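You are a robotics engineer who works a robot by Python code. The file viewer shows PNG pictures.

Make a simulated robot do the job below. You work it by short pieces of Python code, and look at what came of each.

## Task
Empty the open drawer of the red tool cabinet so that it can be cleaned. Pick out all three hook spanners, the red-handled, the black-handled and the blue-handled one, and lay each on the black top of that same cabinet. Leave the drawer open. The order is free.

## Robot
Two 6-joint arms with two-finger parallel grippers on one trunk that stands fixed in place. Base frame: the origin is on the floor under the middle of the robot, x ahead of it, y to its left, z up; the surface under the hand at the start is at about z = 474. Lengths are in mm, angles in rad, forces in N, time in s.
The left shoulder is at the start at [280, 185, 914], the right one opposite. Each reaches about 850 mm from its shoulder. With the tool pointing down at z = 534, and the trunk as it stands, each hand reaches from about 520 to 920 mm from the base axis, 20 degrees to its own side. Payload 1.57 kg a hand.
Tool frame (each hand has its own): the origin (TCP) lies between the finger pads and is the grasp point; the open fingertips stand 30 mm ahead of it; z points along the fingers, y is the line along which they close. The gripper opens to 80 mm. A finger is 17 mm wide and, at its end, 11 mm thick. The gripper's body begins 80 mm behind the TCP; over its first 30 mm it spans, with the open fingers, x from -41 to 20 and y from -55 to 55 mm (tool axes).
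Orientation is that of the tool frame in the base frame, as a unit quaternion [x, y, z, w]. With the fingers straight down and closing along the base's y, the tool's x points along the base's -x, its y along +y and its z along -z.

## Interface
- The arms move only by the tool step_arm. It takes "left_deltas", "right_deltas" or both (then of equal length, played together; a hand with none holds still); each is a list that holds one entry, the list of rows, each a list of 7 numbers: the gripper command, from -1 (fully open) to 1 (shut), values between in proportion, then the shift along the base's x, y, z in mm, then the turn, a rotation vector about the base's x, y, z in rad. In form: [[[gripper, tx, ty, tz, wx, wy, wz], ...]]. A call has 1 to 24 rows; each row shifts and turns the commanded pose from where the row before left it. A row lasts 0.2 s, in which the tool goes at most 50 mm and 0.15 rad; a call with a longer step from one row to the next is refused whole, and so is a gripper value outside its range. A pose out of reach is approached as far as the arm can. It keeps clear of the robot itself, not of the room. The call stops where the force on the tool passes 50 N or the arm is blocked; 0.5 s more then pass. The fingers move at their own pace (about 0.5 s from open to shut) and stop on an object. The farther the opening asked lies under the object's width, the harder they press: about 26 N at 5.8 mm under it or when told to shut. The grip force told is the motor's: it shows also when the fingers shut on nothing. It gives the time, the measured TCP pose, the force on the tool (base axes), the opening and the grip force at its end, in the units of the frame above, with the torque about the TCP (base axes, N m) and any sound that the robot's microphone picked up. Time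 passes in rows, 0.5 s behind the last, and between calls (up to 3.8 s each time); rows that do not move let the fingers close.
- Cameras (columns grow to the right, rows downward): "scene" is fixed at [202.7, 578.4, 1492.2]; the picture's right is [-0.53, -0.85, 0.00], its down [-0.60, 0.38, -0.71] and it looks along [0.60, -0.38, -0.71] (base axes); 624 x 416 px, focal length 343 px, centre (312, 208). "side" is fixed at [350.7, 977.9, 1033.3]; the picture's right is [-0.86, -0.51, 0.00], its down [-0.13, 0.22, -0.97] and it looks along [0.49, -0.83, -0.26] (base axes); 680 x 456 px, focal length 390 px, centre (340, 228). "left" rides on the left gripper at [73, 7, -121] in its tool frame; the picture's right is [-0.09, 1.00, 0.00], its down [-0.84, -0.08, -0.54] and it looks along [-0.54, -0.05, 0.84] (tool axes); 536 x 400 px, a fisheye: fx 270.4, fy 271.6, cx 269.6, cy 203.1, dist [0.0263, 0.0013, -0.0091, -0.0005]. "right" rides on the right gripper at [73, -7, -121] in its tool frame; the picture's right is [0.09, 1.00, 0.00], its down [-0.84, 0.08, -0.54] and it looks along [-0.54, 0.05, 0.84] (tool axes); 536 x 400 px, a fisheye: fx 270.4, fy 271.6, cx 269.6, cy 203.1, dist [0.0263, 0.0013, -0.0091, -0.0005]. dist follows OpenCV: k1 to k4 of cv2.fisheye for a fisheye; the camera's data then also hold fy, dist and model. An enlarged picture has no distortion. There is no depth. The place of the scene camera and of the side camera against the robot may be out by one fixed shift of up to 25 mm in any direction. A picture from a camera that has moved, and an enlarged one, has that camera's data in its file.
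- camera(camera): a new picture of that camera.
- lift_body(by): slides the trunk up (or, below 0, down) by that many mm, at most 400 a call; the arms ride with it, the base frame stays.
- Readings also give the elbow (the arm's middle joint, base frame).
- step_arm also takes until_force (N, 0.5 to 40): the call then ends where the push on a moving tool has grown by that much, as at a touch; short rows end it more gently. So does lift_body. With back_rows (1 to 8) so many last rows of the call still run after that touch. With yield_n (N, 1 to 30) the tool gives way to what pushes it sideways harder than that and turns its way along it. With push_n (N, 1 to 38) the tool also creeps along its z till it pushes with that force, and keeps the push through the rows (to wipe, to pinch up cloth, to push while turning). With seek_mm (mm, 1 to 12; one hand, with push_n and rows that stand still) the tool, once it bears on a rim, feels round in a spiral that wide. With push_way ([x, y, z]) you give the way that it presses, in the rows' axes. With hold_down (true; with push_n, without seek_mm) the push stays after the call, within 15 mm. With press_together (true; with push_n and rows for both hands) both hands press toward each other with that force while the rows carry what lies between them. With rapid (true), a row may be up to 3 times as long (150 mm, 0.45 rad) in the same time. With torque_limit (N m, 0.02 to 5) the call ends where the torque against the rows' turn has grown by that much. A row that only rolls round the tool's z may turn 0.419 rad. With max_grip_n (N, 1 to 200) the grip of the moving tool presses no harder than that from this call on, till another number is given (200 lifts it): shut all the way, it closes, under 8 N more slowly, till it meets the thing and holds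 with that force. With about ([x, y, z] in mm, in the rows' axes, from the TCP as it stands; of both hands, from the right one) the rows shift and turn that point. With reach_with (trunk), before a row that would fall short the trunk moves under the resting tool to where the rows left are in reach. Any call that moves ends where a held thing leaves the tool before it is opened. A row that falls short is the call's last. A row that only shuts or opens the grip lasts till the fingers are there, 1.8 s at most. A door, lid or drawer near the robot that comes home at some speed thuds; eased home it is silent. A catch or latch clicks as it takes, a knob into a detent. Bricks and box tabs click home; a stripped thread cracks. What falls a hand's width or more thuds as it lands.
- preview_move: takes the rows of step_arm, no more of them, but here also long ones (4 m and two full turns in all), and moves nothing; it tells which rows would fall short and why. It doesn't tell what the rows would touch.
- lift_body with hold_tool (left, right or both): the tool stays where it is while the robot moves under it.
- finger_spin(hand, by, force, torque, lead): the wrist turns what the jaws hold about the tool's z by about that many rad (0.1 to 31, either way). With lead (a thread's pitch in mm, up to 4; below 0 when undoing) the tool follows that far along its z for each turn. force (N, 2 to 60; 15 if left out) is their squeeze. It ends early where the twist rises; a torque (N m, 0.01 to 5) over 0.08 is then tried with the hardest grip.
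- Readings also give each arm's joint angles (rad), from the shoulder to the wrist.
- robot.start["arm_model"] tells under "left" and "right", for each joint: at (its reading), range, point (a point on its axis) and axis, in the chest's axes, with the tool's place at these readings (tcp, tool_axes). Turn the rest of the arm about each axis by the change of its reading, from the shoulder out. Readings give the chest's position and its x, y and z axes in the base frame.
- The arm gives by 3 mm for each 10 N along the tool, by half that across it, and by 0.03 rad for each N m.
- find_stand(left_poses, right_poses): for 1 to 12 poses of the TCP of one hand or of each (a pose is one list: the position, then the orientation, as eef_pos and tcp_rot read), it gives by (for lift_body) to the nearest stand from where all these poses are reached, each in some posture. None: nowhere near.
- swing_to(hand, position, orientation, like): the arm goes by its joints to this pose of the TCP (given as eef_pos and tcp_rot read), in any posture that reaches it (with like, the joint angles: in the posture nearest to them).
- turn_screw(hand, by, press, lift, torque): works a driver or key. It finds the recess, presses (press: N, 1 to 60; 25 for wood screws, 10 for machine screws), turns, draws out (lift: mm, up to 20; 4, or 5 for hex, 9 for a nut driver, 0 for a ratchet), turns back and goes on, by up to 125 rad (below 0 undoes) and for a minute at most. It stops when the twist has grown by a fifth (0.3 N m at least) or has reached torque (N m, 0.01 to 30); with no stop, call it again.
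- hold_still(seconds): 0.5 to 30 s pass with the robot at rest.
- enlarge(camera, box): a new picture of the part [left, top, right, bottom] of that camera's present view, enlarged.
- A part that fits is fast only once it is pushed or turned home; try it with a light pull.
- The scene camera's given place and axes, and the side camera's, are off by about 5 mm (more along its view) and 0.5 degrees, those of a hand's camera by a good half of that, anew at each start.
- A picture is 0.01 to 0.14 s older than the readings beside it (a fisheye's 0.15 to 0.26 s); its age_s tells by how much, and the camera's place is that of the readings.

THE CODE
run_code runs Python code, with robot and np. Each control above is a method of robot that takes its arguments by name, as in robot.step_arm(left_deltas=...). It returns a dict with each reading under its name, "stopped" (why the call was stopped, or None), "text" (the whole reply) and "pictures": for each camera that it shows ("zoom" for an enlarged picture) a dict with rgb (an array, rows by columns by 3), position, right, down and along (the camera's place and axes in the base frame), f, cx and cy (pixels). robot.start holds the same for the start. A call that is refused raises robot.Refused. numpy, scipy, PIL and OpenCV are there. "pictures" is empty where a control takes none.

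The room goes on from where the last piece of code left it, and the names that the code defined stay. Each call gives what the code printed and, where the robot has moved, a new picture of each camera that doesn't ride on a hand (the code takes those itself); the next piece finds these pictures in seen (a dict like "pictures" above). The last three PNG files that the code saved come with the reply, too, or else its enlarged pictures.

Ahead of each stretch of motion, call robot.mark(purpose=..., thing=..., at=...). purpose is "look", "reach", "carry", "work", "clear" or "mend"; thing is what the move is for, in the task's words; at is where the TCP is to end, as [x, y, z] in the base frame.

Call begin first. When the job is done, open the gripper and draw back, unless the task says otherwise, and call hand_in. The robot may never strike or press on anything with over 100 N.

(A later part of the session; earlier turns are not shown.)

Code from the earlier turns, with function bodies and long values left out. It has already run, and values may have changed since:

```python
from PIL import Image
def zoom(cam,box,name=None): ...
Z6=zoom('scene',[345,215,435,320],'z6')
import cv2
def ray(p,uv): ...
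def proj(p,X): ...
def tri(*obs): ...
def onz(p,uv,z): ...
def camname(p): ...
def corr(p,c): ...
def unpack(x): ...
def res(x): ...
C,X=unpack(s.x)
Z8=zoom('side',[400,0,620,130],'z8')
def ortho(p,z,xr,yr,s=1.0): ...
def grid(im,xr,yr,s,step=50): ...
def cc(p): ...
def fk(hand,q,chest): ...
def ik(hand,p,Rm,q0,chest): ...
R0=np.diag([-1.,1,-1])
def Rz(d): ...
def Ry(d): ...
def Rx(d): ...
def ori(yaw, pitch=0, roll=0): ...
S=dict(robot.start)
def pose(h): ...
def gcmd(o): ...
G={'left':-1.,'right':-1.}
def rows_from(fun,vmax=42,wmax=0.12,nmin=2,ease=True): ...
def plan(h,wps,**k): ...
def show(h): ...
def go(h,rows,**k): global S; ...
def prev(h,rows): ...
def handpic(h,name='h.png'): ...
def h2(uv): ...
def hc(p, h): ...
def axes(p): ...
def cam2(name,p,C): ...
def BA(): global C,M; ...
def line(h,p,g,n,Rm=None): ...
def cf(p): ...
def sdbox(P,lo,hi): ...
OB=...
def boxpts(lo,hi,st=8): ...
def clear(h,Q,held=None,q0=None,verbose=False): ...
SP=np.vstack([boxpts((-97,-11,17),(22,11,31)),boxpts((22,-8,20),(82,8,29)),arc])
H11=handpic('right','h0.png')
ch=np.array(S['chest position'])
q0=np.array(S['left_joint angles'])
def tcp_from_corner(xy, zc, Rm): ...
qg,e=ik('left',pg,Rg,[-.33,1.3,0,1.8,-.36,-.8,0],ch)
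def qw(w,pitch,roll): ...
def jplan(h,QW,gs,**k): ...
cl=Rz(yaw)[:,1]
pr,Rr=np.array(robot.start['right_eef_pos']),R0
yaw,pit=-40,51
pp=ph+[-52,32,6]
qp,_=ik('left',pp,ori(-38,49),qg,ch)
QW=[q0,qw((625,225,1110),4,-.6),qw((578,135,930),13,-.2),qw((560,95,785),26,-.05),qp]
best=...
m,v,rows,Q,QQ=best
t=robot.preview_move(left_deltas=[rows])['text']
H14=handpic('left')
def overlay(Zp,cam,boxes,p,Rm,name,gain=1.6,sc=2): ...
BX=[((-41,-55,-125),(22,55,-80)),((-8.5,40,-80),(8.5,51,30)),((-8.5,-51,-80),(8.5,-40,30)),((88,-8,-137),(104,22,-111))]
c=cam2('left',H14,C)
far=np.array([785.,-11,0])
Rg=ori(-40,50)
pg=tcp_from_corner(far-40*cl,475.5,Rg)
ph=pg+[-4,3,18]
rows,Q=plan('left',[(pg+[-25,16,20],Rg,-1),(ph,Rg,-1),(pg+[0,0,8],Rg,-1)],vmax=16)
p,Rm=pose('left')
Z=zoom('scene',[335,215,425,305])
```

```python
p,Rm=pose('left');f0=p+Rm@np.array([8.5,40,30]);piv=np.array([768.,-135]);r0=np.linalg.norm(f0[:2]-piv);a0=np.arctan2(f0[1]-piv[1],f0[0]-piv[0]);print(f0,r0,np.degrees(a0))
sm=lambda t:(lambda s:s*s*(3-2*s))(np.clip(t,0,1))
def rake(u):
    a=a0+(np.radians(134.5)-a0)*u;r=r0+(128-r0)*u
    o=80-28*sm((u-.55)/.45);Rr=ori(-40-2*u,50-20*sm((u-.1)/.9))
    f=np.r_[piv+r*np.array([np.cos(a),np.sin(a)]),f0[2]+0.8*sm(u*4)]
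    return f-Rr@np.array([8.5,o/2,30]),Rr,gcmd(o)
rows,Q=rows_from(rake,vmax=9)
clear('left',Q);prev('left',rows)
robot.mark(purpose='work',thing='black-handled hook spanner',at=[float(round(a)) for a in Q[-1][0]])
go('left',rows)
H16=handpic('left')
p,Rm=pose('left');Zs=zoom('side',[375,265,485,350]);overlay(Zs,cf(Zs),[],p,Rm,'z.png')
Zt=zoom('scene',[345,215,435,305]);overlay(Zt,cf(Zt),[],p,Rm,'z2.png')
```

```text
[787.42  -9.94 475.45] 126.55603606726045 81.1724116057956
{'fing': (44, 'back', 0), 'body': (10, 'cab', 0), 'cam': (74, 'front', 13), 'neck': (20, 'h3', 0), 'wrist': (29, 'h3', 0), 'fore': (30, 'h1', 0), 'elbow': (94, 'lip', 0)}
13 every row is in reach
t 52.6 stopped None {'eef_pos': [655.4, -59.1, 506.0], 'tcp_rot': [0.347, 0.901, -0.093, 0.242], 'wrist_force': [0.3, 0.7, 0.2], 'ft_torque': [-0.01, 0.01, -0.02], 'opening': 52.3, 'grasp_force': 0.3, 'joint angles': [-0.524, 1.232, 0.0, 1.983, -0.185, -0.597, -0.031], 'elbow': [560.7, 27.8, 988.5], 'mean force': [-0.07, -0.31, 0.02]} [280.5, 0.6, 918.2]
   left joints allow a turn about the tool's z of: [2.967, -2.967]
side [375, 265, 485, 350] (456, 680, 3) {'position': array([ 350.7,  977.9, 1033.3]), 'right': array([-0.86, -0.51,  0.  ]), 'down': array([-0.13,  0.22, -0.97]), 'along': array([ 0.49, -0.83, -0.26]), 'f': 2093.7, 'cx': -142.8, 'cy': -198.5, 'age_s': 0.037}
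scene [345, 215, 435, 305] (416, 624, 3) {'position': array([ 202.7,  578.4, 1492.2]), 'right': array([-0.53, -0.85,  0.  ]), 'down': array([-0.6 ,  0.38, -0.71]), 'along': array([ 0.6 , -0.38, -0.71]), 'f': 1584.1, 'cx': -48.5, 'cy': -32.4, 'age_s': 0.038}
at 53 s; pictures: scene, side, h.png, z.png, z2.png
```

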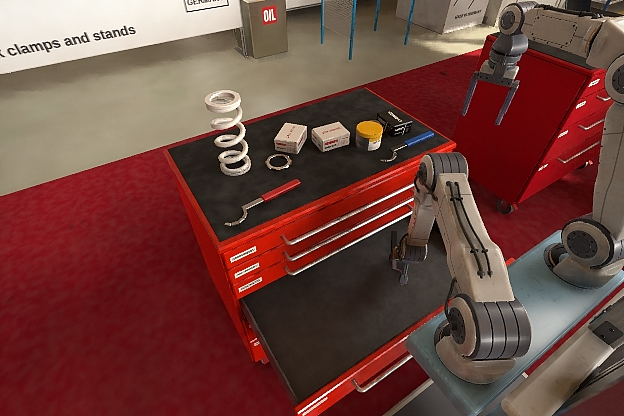

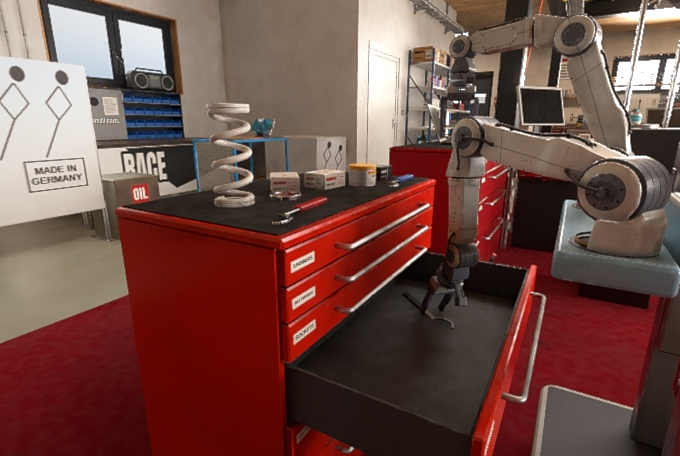

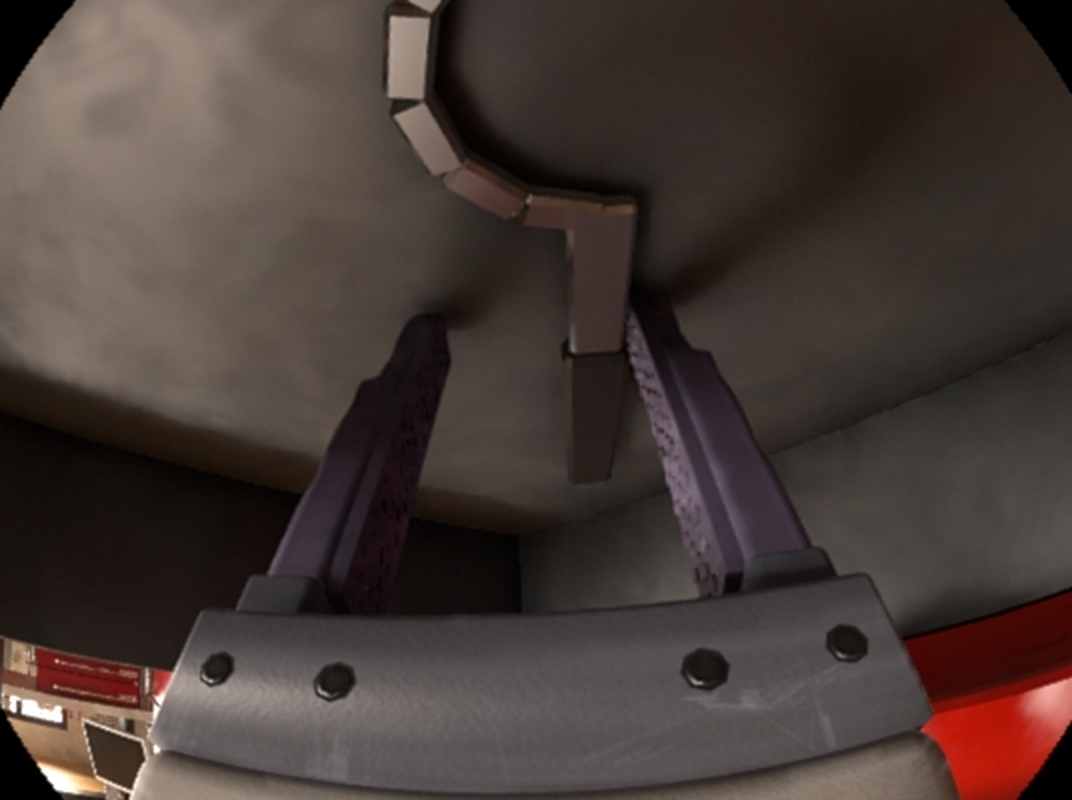

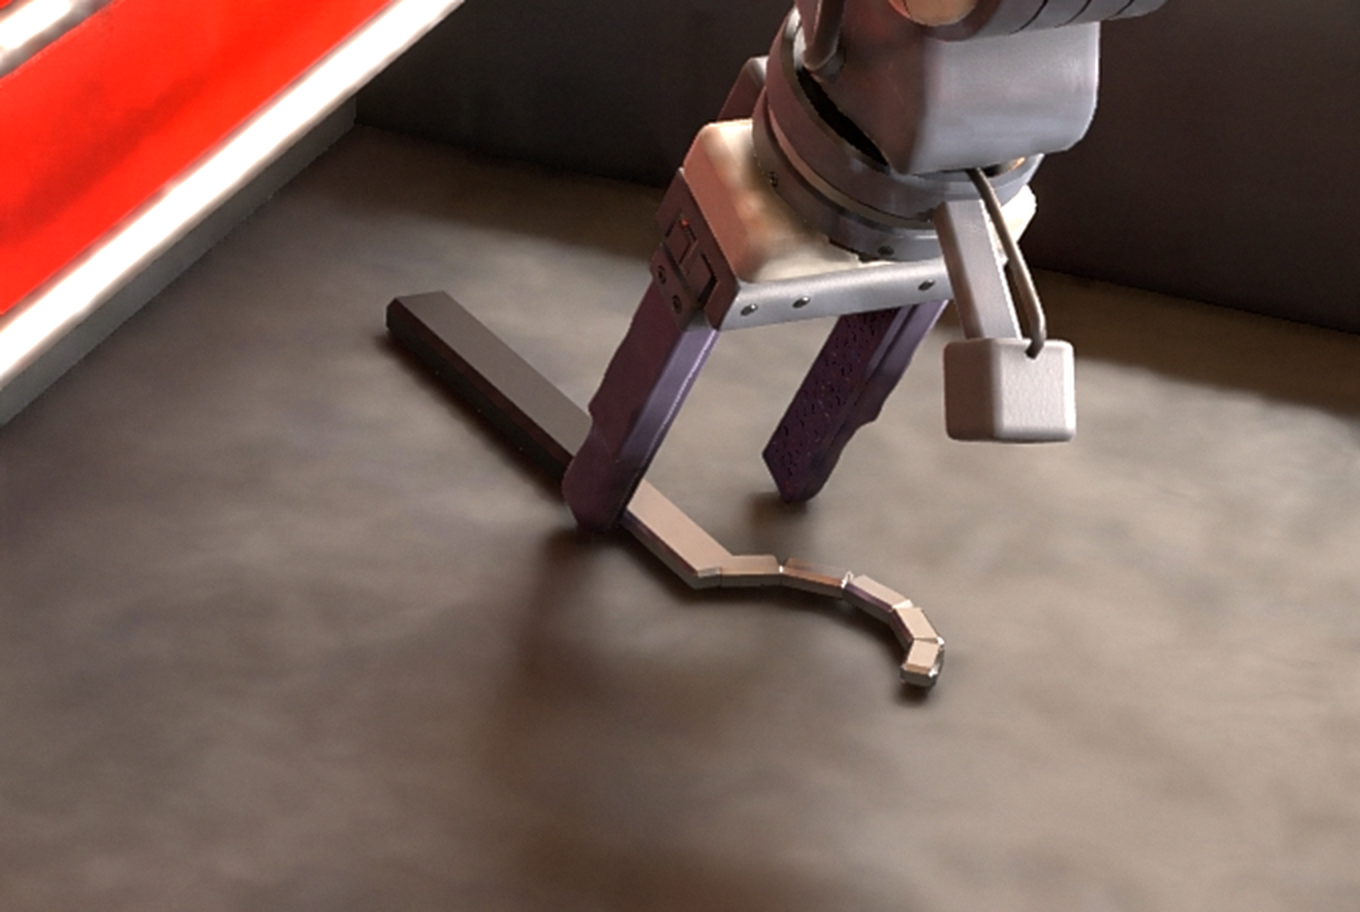

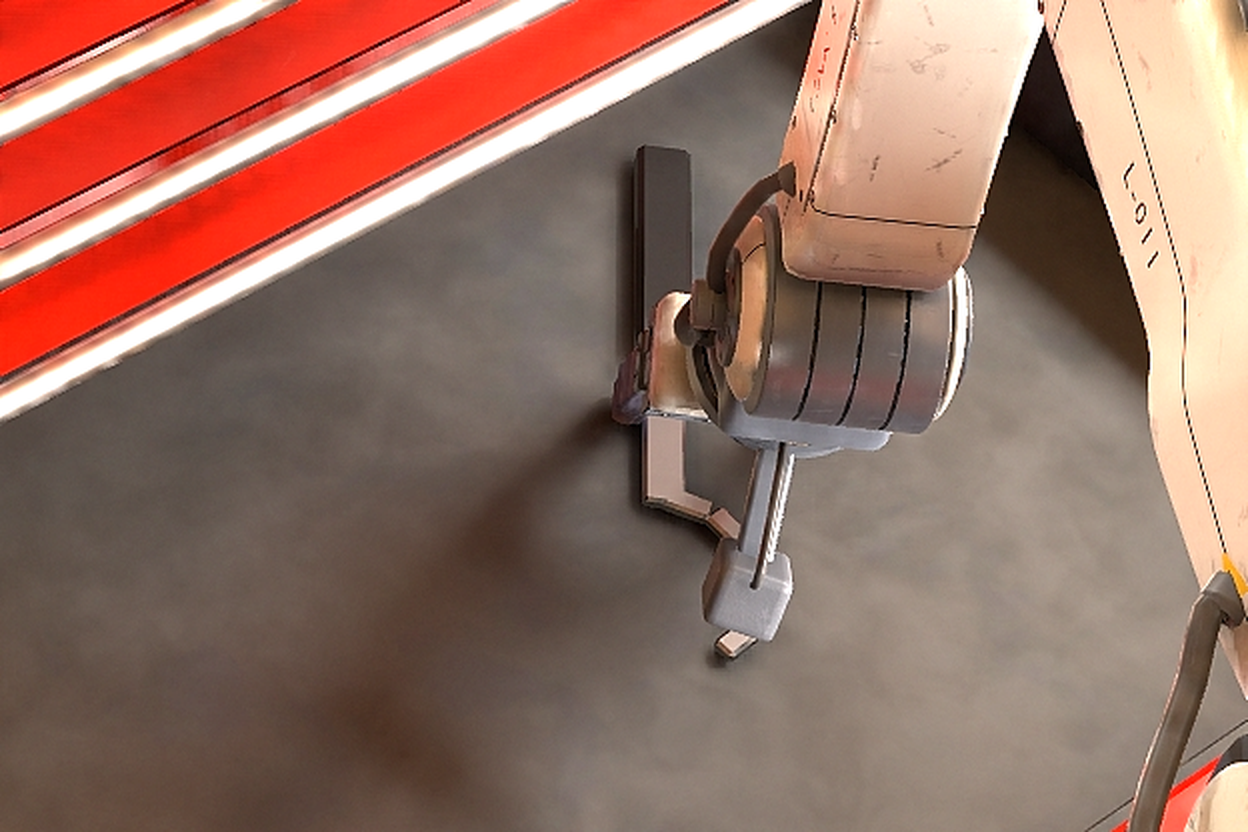

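```python
c=cam2('left',H16,C)
e1=onz(cf(Zt),h2((664,148)),490);el1=onz(cf(Zt),h2((665,500)),487);print('scene end',e1,'elbow',el1)
print('side end',onz(cf(Zs),h2((420,294)),490),'elbow',onz(cf(Zs),h2((718,569)),487))
print('hand neck',onz(c,h2((598,358)),490),'end',onz(c,h2((590,482)),490),'elbow',onz(c,h2((603,212)),487))
d=(e1-el1)[:2];L_=np.linalg.norm(d);d/=L_;yw=np.degrees(np.arctan2(d[1],d[0]));print(L_,yw,'neck',e1[:2]-116*d)
p,Rm=pose('left');print('far corner',p+Rm@np.array([8.5,26,30]),'centre',p+Rm@np.array([8.5,0,30]))
```

```text
scene end [ 775.48 -138.9   490.  ] elbow [643.36 -21.7  487.  ]
side end [ 776.34 -143.18  490.  ] elbow [644.12 -23.32 487.  ]
hand neck [680.59 -57.22 490.  ] end [ 762.95 -134.51  490.  ] elbow [640.55 -19.64 487.  ]
176.60840232599682 -41.577346971796494 neck [688.7  -61.92]
far corner [678.54 -44.95 475.79] centre [661.1  -64.24 475.78]
at 53 s; pictures: none, as the robot has not moved
```

```python
Rg=ori(-41.8,30);cl=Rz(-41.8)[:,1];dirv=Rz(-41.8)[:,0];g=G['left']
pg=tcp_from_corner((697,-70),475.0,Rg)
rows,Q=plan('left',[(p+9*cl+3*dirv+[0,0,.5],Rg,g),(pg,Rg,g)],vmax=11)
clear('left',Q)
robot.mark(purpose='reach',thing='black-handled hook spanner',at=[float(round(a)) for a in pg])
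go('left',rows);print(pg)
H17=handpic('left','h0.png')
if not S['stopped'] and np.linalg.norm(S['left_wrist_force'])<5:
    go('left',[[1,0,0,0,0,0,0]]*3)
H18=handpic('left')
p,Rm=pose('left');Zs=zoom('side',[375,265,485,350]);overlay(Zs,cf(Zs),[],p,Rm,'z.png')
```

```text
{'fing': (65, 'h3', 5), 'body': (8, 'h3', 4), 'cam': (74, 'front', 0), 'neck': (25, 'h3', 5), 'wrist': (38, 'h2', 5), 'fore': (45, 'h2', 5), 'elbow': (149, 'lip', 5)}
t 54.1 stopped None {'eef_pos': [691.9, -62.7, 506.5], 'tcp_rot': [0.343, 0.903, -0.092, 0.242], 'wrist_force': [-0.5, -0.4, 0.5], 'ft_torque': [0.0, -0.03, -0.01], 'opening': 51.7, 'grasp_force': 0.0, 'joint angles': [-0.489, 1.241, 0.0, 1.857, -0.255, -0.482, 0.019], 'elbow': [564.6, 33.5, 988.8], 'mean force': [-0.07, -0.31, 0.02]} [280.5, 0.6, 918.2]
   left joints allow a turn about the tool's z of: [2.967, -2.967]
[691.31 -64.91 505.23]
t 55.0 stopped None {'eef_pos': [692.1, -62.6, 506.6], 'tcp_rot': [0.344, 0.902, -0.092, 0.243], 'wrist_force': [0.0, 1.1, 2.7], 'ft_torque': [0.04, 0.03, -0.01], 'opening': 21.3, 'grasp_force': 26.5, 'joint angles': [-0.489, 1.241, 0.0, 1.857, -0.255, -0.483, 0.017], 'elbow': [564.6, 33.5, 988.8], 'mean force': [0.07, 0.22, 1.29]} [280.4, 0.6, 918.2]
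   left joints allow a turn about the tool's z of: [2.967, -2.967]
side [375, 265, 485, 350] (456, 680, 3) {'position': array([ 350.7,  977.9, 1033.3]), 'right': array([-0.86, -0.51,  0.  ]), 'down': array([-0.13,  0.22, -0.97]), 'along': array([ 0.49, -0.83, -0.26]), 'f': 2093.7, 'cx': -142.8, 'cy': -198.5, 'age_s': 0.051}
at 55 s; pictures: scene, side, h0.png, h.png, z.png
```

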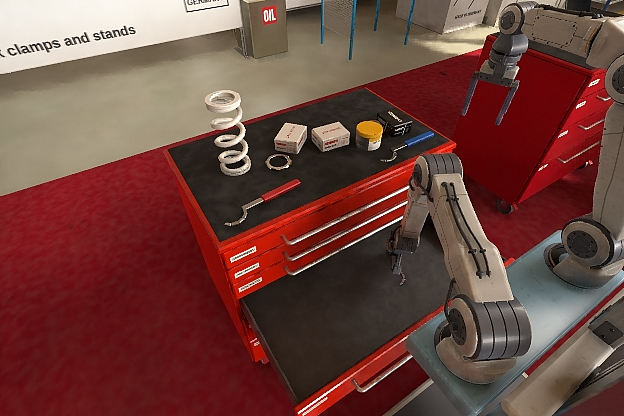

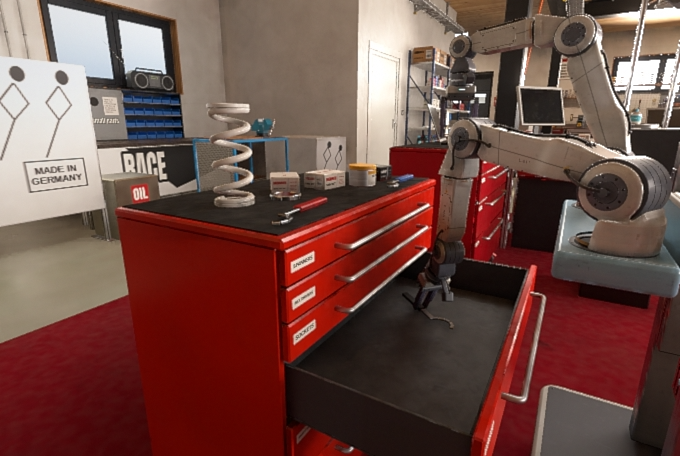

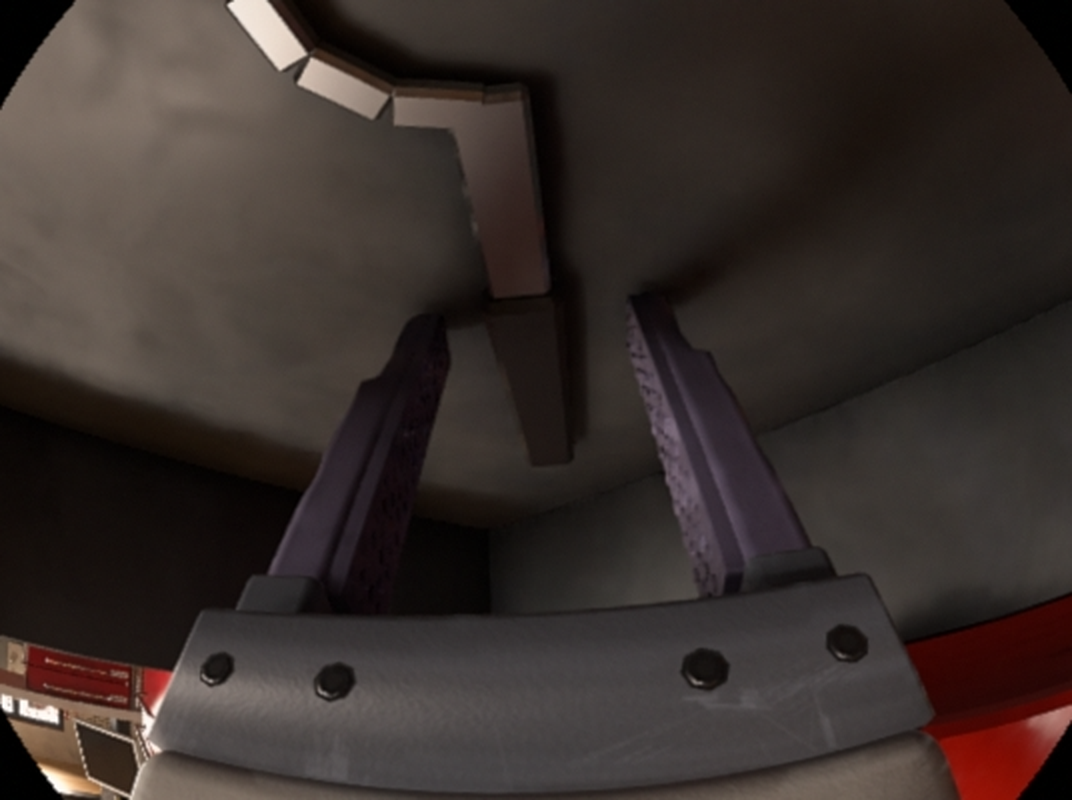

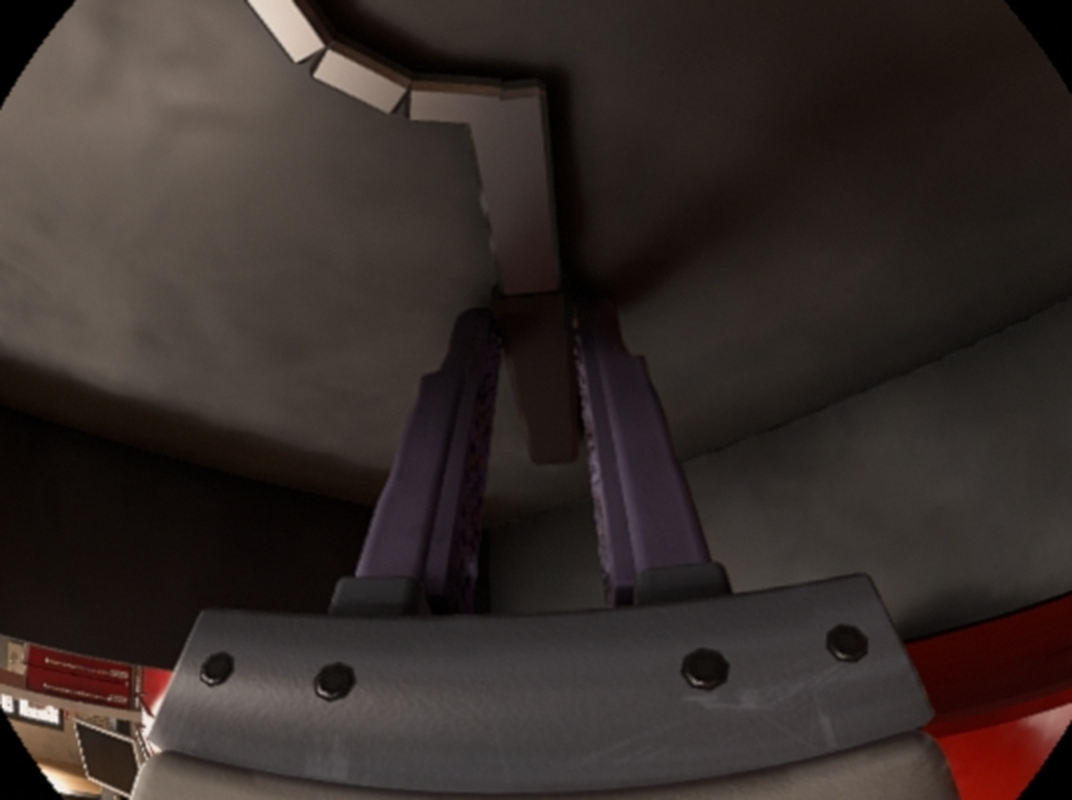

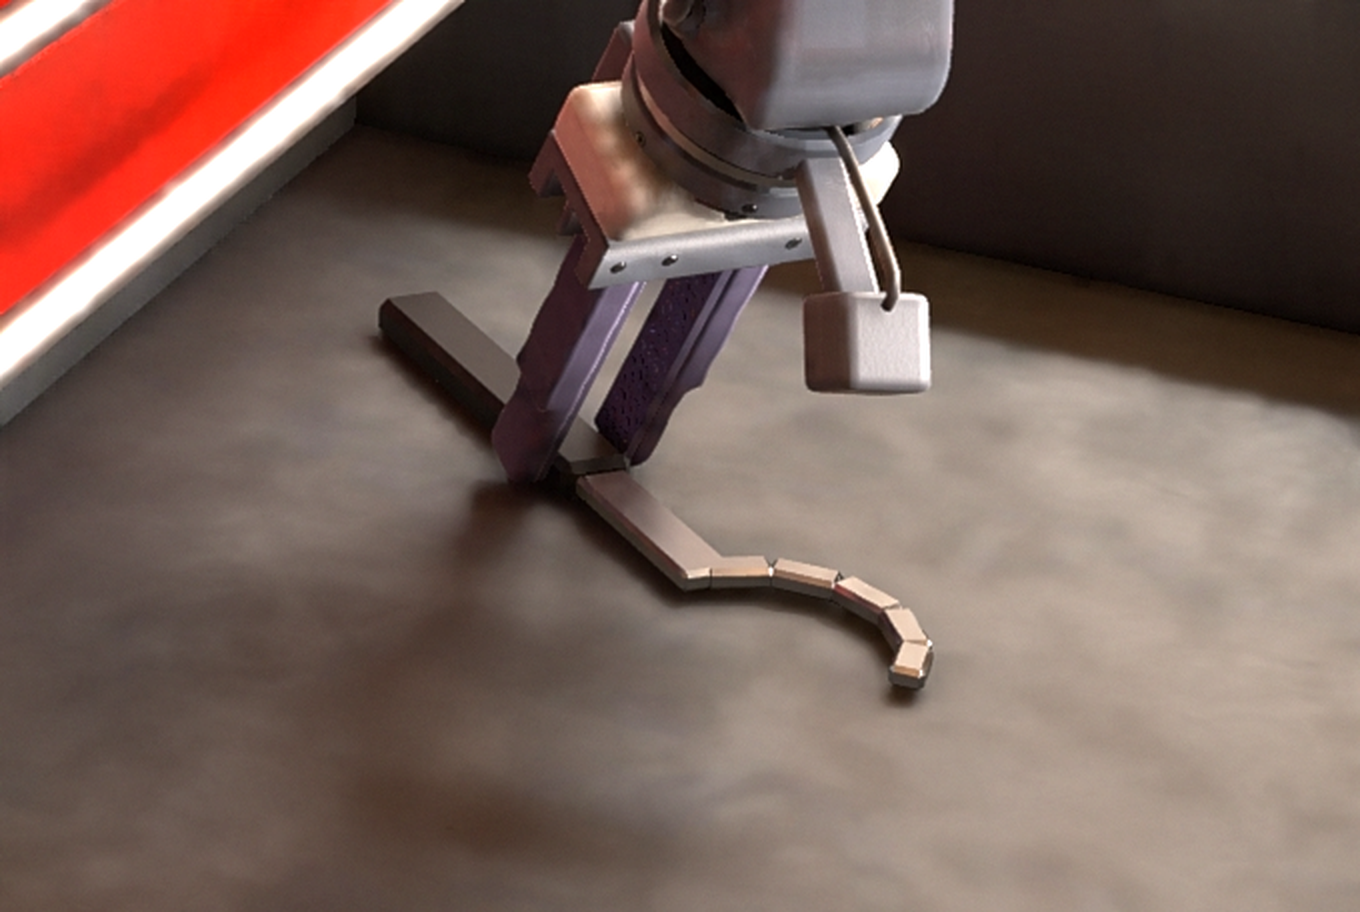

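```python
p,Rm=pose('left')
SPw=SP@ori(-41.8).T+np.array([703,-73,505]);SPb=(SPw-p)@Rm
az=-44;wr=np.array([280.4,185.6,0])+312*Rz(az)[:,0];Rc=ori(az,30);col=wr+225*Rc[:,2];print(col)
rows,Q=plan('left',[(p+[-7,1,10],Rg,1),((645,-72,528),ori(-42.5,30),1),((col[0],col[1],560),Rc,1)],vmax=22)
clear('left',Q,SPb);prev('left',rows)
pl=tcp_from_corner((835,92),846.4,ori(-85,30))
robot.mark(purpose='carry',thing='black-handled hook spanner',at=[float(round(a)) for a in pl])
go('left',rows)
H19=handpic('left')
```

```text
[ 585.76 -109.28 -194.86]
{'fing': (61, 'h3', 1), 'body': (3, 'h3', 1), 'cam': (22, 'front', 8), 'neck': (24, 'h3', 0), 'wrist': (38, 'h2', 0), 'fore': (45, 'h2', 0), 'elbow': (149, 'lip', 0), 'held': (42, 'front', 8)}
8 every row is in reach
t 57.1 stopped None {'eef_pos': [585.3, -109.9, 558.5], 'tcp_rot': [0.359, 0.897, -0.097, 0.238], 'wrist_force': [0.1, 0.3, -1.8], 'ft_torque': [0.04, 0.02, 0.0], 'opening': 21.3, 'grasp_force': 25.7, 'joint angles': [-0.771, 1.058, 0.0, 2.178, 0.005, -0.614, 0.007], 'elbow': [495.3, -26.2, 1043.4], 'mean force': [0.07, 0.22, 1.29]} [280.5, 0.6, 918.1]
   left joints allow a turn about the tool's z of: [2.967, -2.967]
at 57 s; pictures: scene, side, h.png
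```

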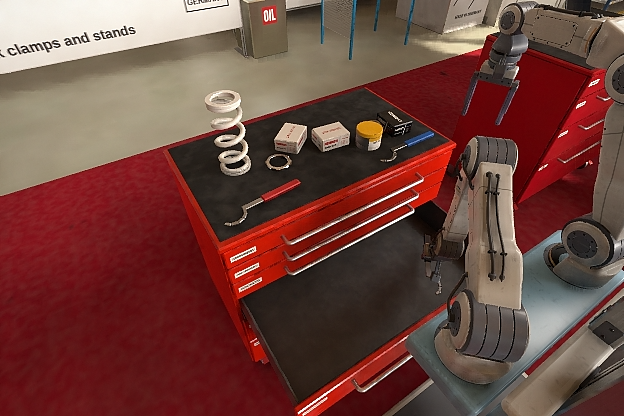

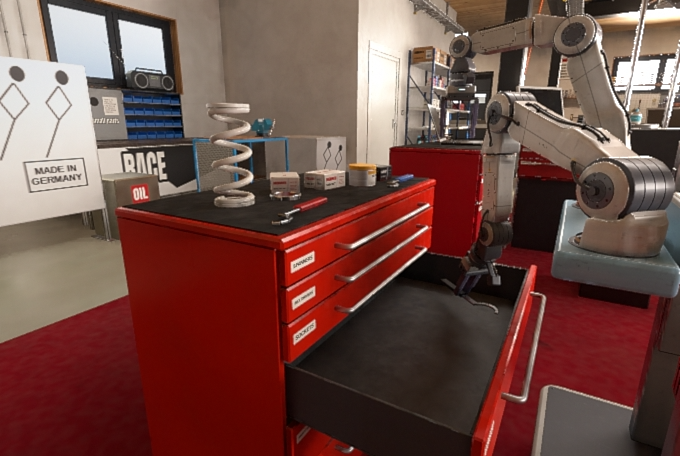

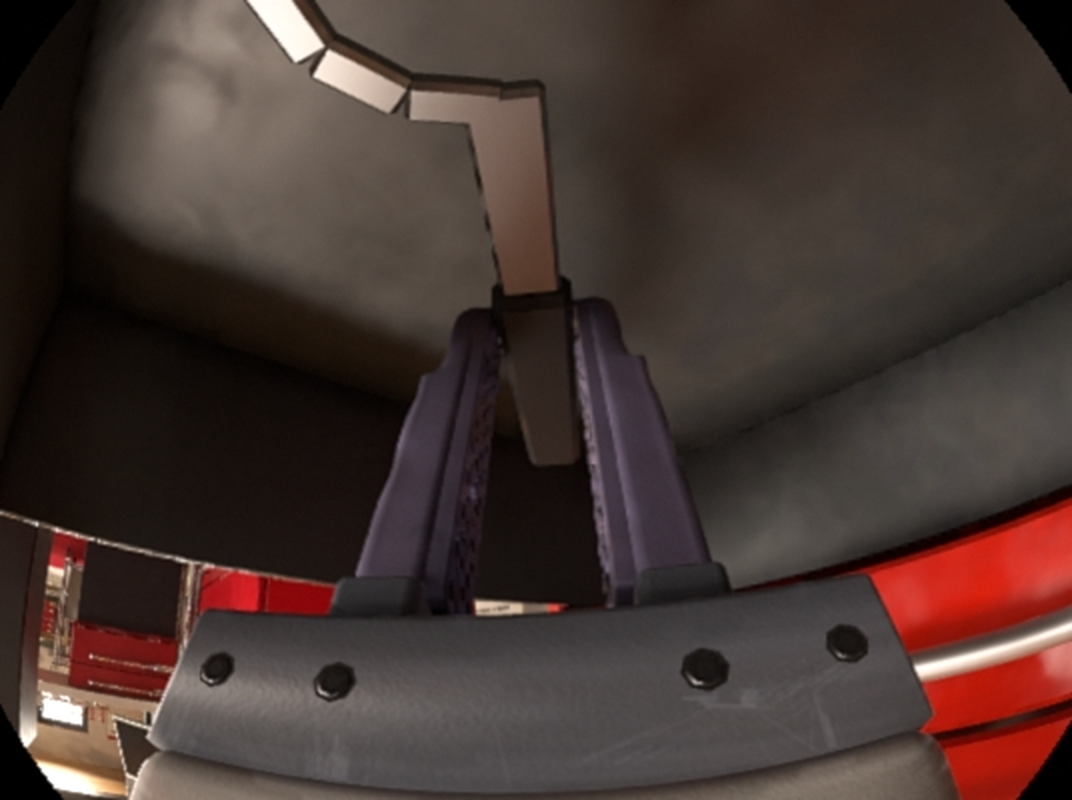

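```python
p,Rm=pose('left');Rp=Rz(-41.3)@Rm
W=[((p[0],p[1],700),Rm,1),((p[0],p[1],815),Rm,1),((630,-85,905),Rz(-5)@Rm,1),((760,30,932),Rz(-29)@Rm,1),((pl[0]-5,pl[1]-4,914),Rp,1),((pl[0],pl[1],886),Rp,1)]
best=None
for v in np.arange(29,34,.5):
    rows,Q=plan('left',W,vmax=v)
    if len(rows)>24: continue
    q=np.array(S['left_joint angles']);a=[]
    for x in Q[:12]:
        q,_=ik('left',x[0]+[0,0,-3.9],x[1],q,ch);a.append(q[5])
    a=np.array(a);m=np.abs(np.r_[a,(a[1:]+a[:-1])/2]).min()
    if best is None or m>best[0]: best=(m,v,rows,Q,a)
m,v,rows,Q,a=best;print(m,v,a)
print(clear('left',Q[:-1],SPb));t=robot.preview_move(left_deltas=[rows])['text'];print(len(rows),t)
```

```text
0.02057123144321024 33.0 [-0.61 -0.59 -0.55 -0.48 -0.4  -0.31 -0.2  -0.09  0.02  0.14  0.26  0.37]
{'fing': (24, 'cab', 21), 'body': (68, 'front', 0), 'cam': (21, 'front', 0), 'neck': (78, 'front', 0), 'wrist': (68, 'plate', 2), 'fore': (75, 'plate', 2), 'elbow': (191, 'plate', 0), 'held': (12, 'jar', 21)}
[ 0.05  0.76  0.    1.04  0.53  1.35 -1.65]
22 every row is in reach
at 57 s; pictures: scene, side
```

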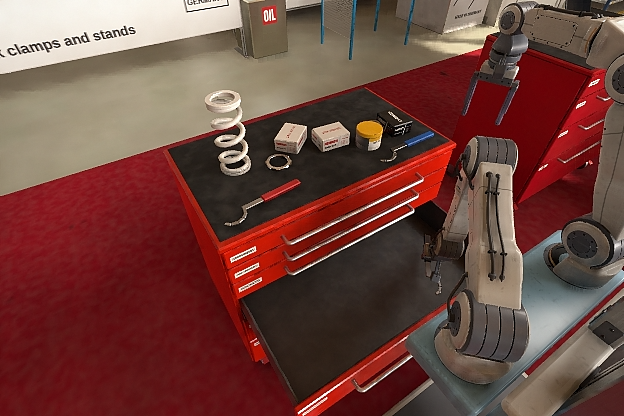

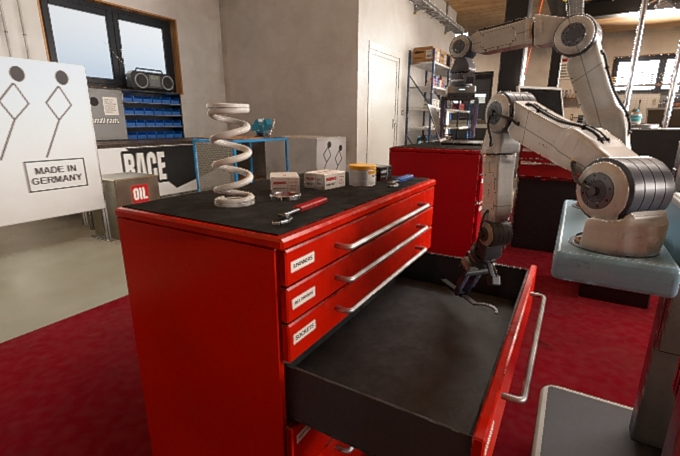

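```python
W=[((p[0],p[1],700),Rm,1),((p[0],p[1],815),Rm,1),((628,-78,905),Rz(-5)@Rm,1),((750,50,932),Rz(-30)@Rm,1),((pl[0]-6,pl[1]+2,914),Rp,1),((pl[0],pl[1]+4,886),Rp,1)]
rows,Q=plan('left',W,vmax=31)
clear('left',Q[:-1],SPb);t=robot.preview_move(left_deltas=[rows])['text'];print(len(rows),t)
if t.strip()=='every row is in reach': go('left',rows)
H20=handpic('left')
Z=zoom('side',[260,120,440,240],'z')
```

```text
{'fing': (23, 'cab', 23), 'body': (68, 'front', 0), 'cam': (21, 'front', 0), 'neck': (78, 'front', 0), 'wrist': (68, 'plate', 2), 'fore': (75, 'plate', 2), 'elbow': (191, 'plate', 0), 'held': (15, 'jar', 23)}
24 every row is in reach
t 62.4 stopped None {'eef_pos': [834.6, 102.6, 887.1], 'tcp_rot': [0.653, 0.712, -0.177, 0.189], 'wrist_force': [-0.8, -0.4, -1.5], 'ft_torque': [0.05, 0.01, 0.0], 'opening': 21.3, 'grasp_force': 25.8, 'joint angles': [0.054, 0.778, 0.0, 1.068, 0.541, 1.321, -1.682], 'elbow': [534.8, 199.7, 1122.6], 'mean force': [0.07, 0.22, 1.29]} [280.5, 0.6, 918.1]
   left joints allow a turn about the tool's z of: [1.222, -4.538]
side [260, 120, 440, 240] (456, 680, 3) {'position': array([ 350.7,  977.9, 1033.3]), 'right': array([-0.86, -0.51,  0.  ]), 'down': array([-0.13,  0.22, -0.97]), 'along': array([ 0.49, -0.83, -0.26]), 'f': 1474.3, 'cx': 302.2, 'cy': 409.3, 'age_s': 0.026}
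at 62 s; pictures: scene, side, h.png, z.png
```

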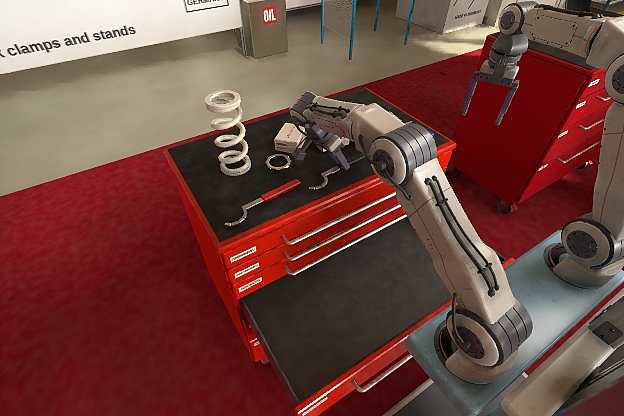

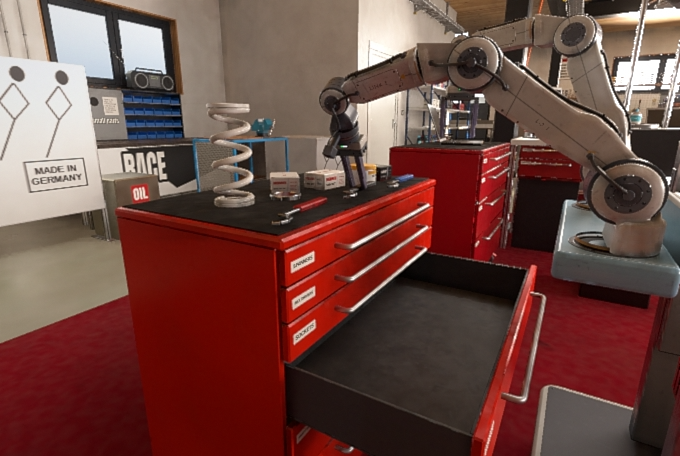

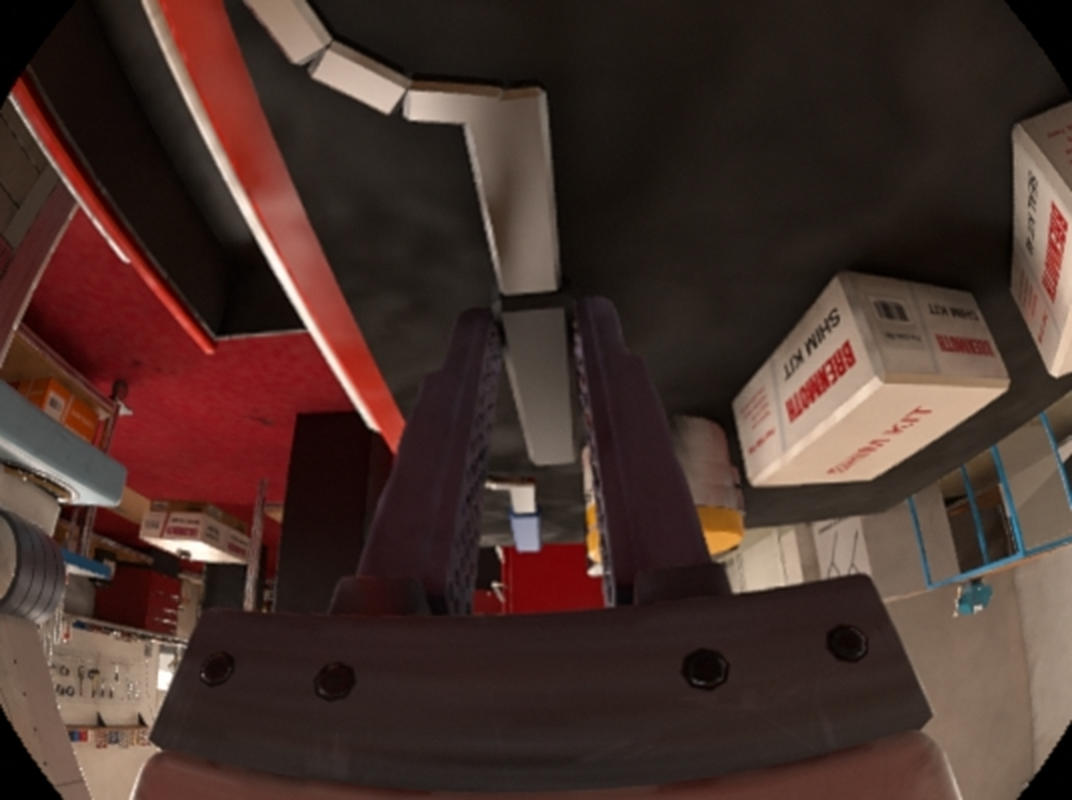

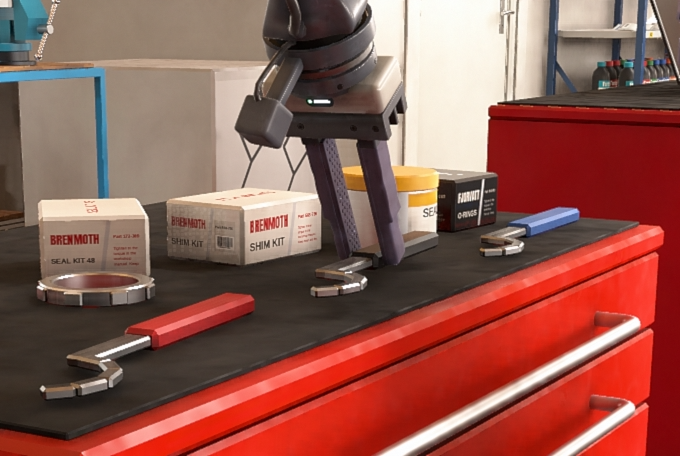

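```python
go('left',[[1,0,0,-3,0,0,0]]*2+[[1,0,0,-1.5,0,0,0]]*9,until_force=3)
if S['stopped'] and S['left_eef_pos'][2]<879:
    robot.mark(purpose='clear',thing='black-handled hook spanner',at=[670,215,1020])
    g=gcmd(46);G['left']=g;p,Rm=pose('left')
    rows,Q=plan('left',[(p+[-1,12,40],Rm,g),((780,160,982),ori(-80,22),gcmd(60)),((670,215,1020),ori(-65,8),-1)],vmax=38)
    go('left',[[g,0,0,0,0,0,0]]*2+rows)
Z=zoom('side',[190,100,450,260],'z')
Z=zoom('scene',[150,70,470,290],'z2')
Z=zoom('side',[270,230,560,456],'z3')
```

```text
t 64.3 stopped stopped in row 7 (left hand): the force on the tool changed by as much as was asked; the commanded pose now lies on the row's line, as far along as the tool got {'eef_pos': [833.4, 103.1, 877.3], 'tcp_rot': [0.653, 0.711, -0.178, 0.19], 'wrist_force': [-1.4, -0.2, 0.3], 'ft_torque': [0.03, 0.0, 0.02], 'opening': 21.3, 'grasp_force': 26.3, 'joint angles': [0.056, 0.784, 0.0, 1.094, 0.548, 1.297, -1.702], 'elbow': [537.4, 198.3, 1120.4], 'mean force': [0.07, 0.22, 1.29]} [280.5, 0.6, 918.1]
   left joints allow a turn about the tool's z of: [1.222, -4.712]
   stopped in row 7 (left hand): the force on the tool changed by as much as was asked; the commanded pose now lies on the row's line, as far along as the tool got
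t 67.3 stopped None {'eef_pos': [669.8, 216.2, 1019.5], 'tcp_rot': [0.536, 0.841, -0.035, 0.06], 'wrist_force': [0.1, -0.7, 0.6], 'ft_torque': [0.03, 0.01, -0.02], 'opening': 80.1, 'grasp_force': 0.0, 'joint angles': [0.155, 0.159, 0.0, 1.511, 0.134, 1.429, -1.306], 'elbow': [364.1, 196.8, 1230.0], 'mean force': [0.07, 0.22, 1.29]} [280.5, 0.6, 918.2]
   left joints allow a turn about the tool's z of: [1.571, -4.189]
side [190, 100, 450, 260] (456, 680, 3) {'position': array([ 350.7,  977.9, 1033.3]), 'right': array([-0.86, -0.51,  0.  ]), 'down': array([-0.13,  0.22, -0.97]), 'along': array([ 0.49, -0.83, -0.26]), 'f': 1020.7, 'cx': 392.3, 'cy': 353.5, 'age_s': 0.046}
scene [150, 70, 470, 290] (416, 624, 3) {'position': array([ 202.7,  578.4, 1492.2]), 'right': array([-0.53, -0.85,  0.  ]), 'down': array([-0.6 ,  0.38, -0.71]), 'along': array([ 0.6 , -0.38, -0.71]), 'f': 648.0, 'cx': 315.8, 'cy': 260.9, 'age_s': 0.047}
side [270, 230, 560, 456] (456, 680, 3) {'position': array([ 350.7,  977.9, 1033.3]), 'right': array([-0.86, -0.51,  0.  ]), 'down': array([-0.13,  0.22, -0.97]), 'along': array([ 0.49, -0.83, -0.26]), 'f': 787.4, 'cx': 188.7, 'cy': -4.0, 'age_s': 0.046}
at 67 s; pictures: scene, side, z.png, z2.png, z3.png
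```

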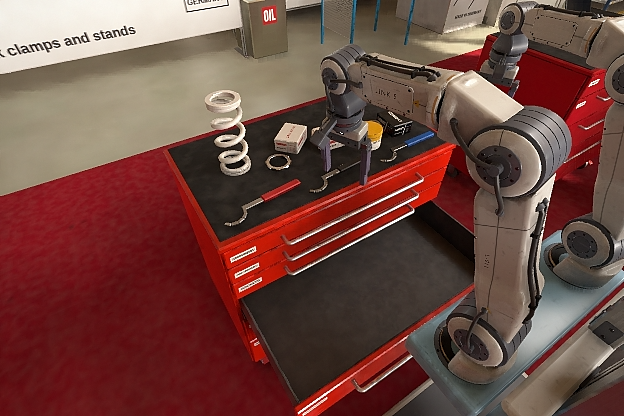

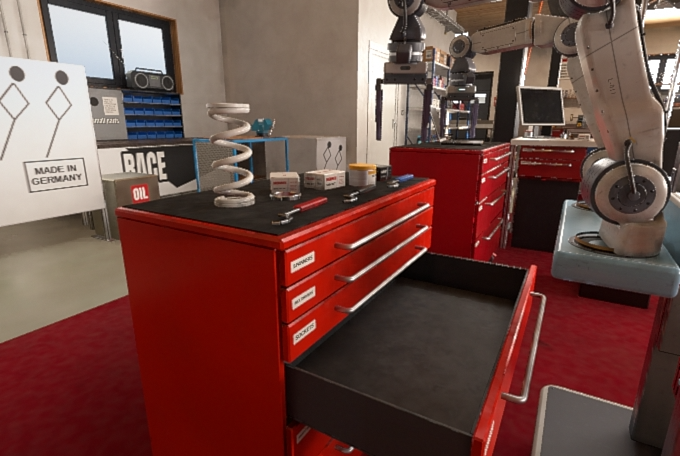

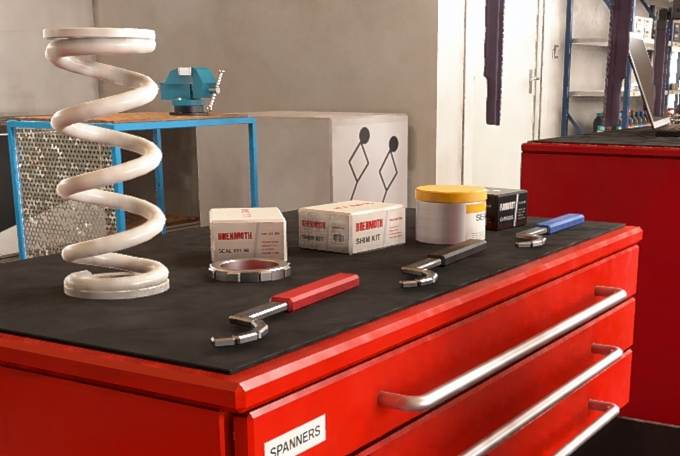

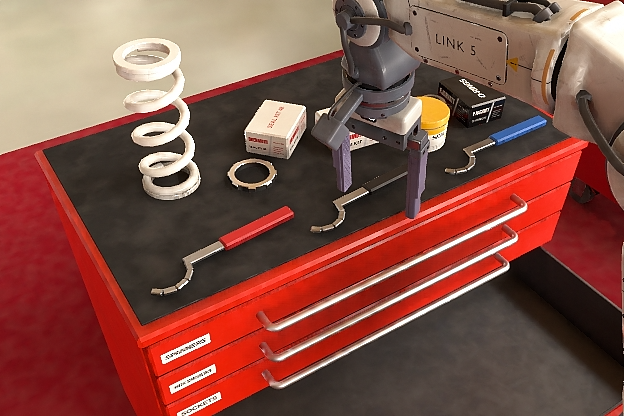

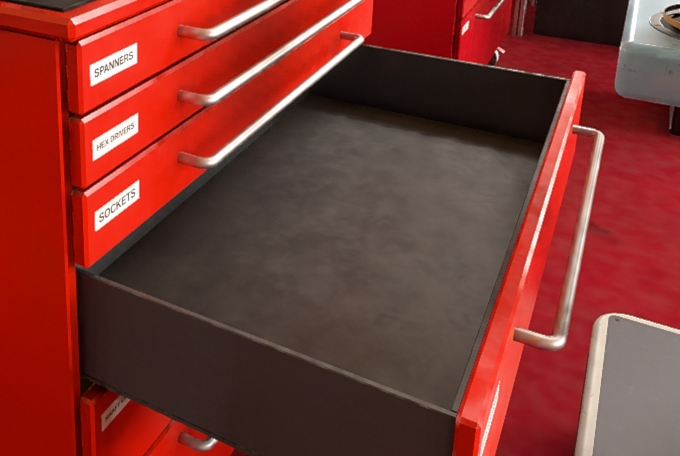

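Request:
hand_in()

```text
Handed in.
```

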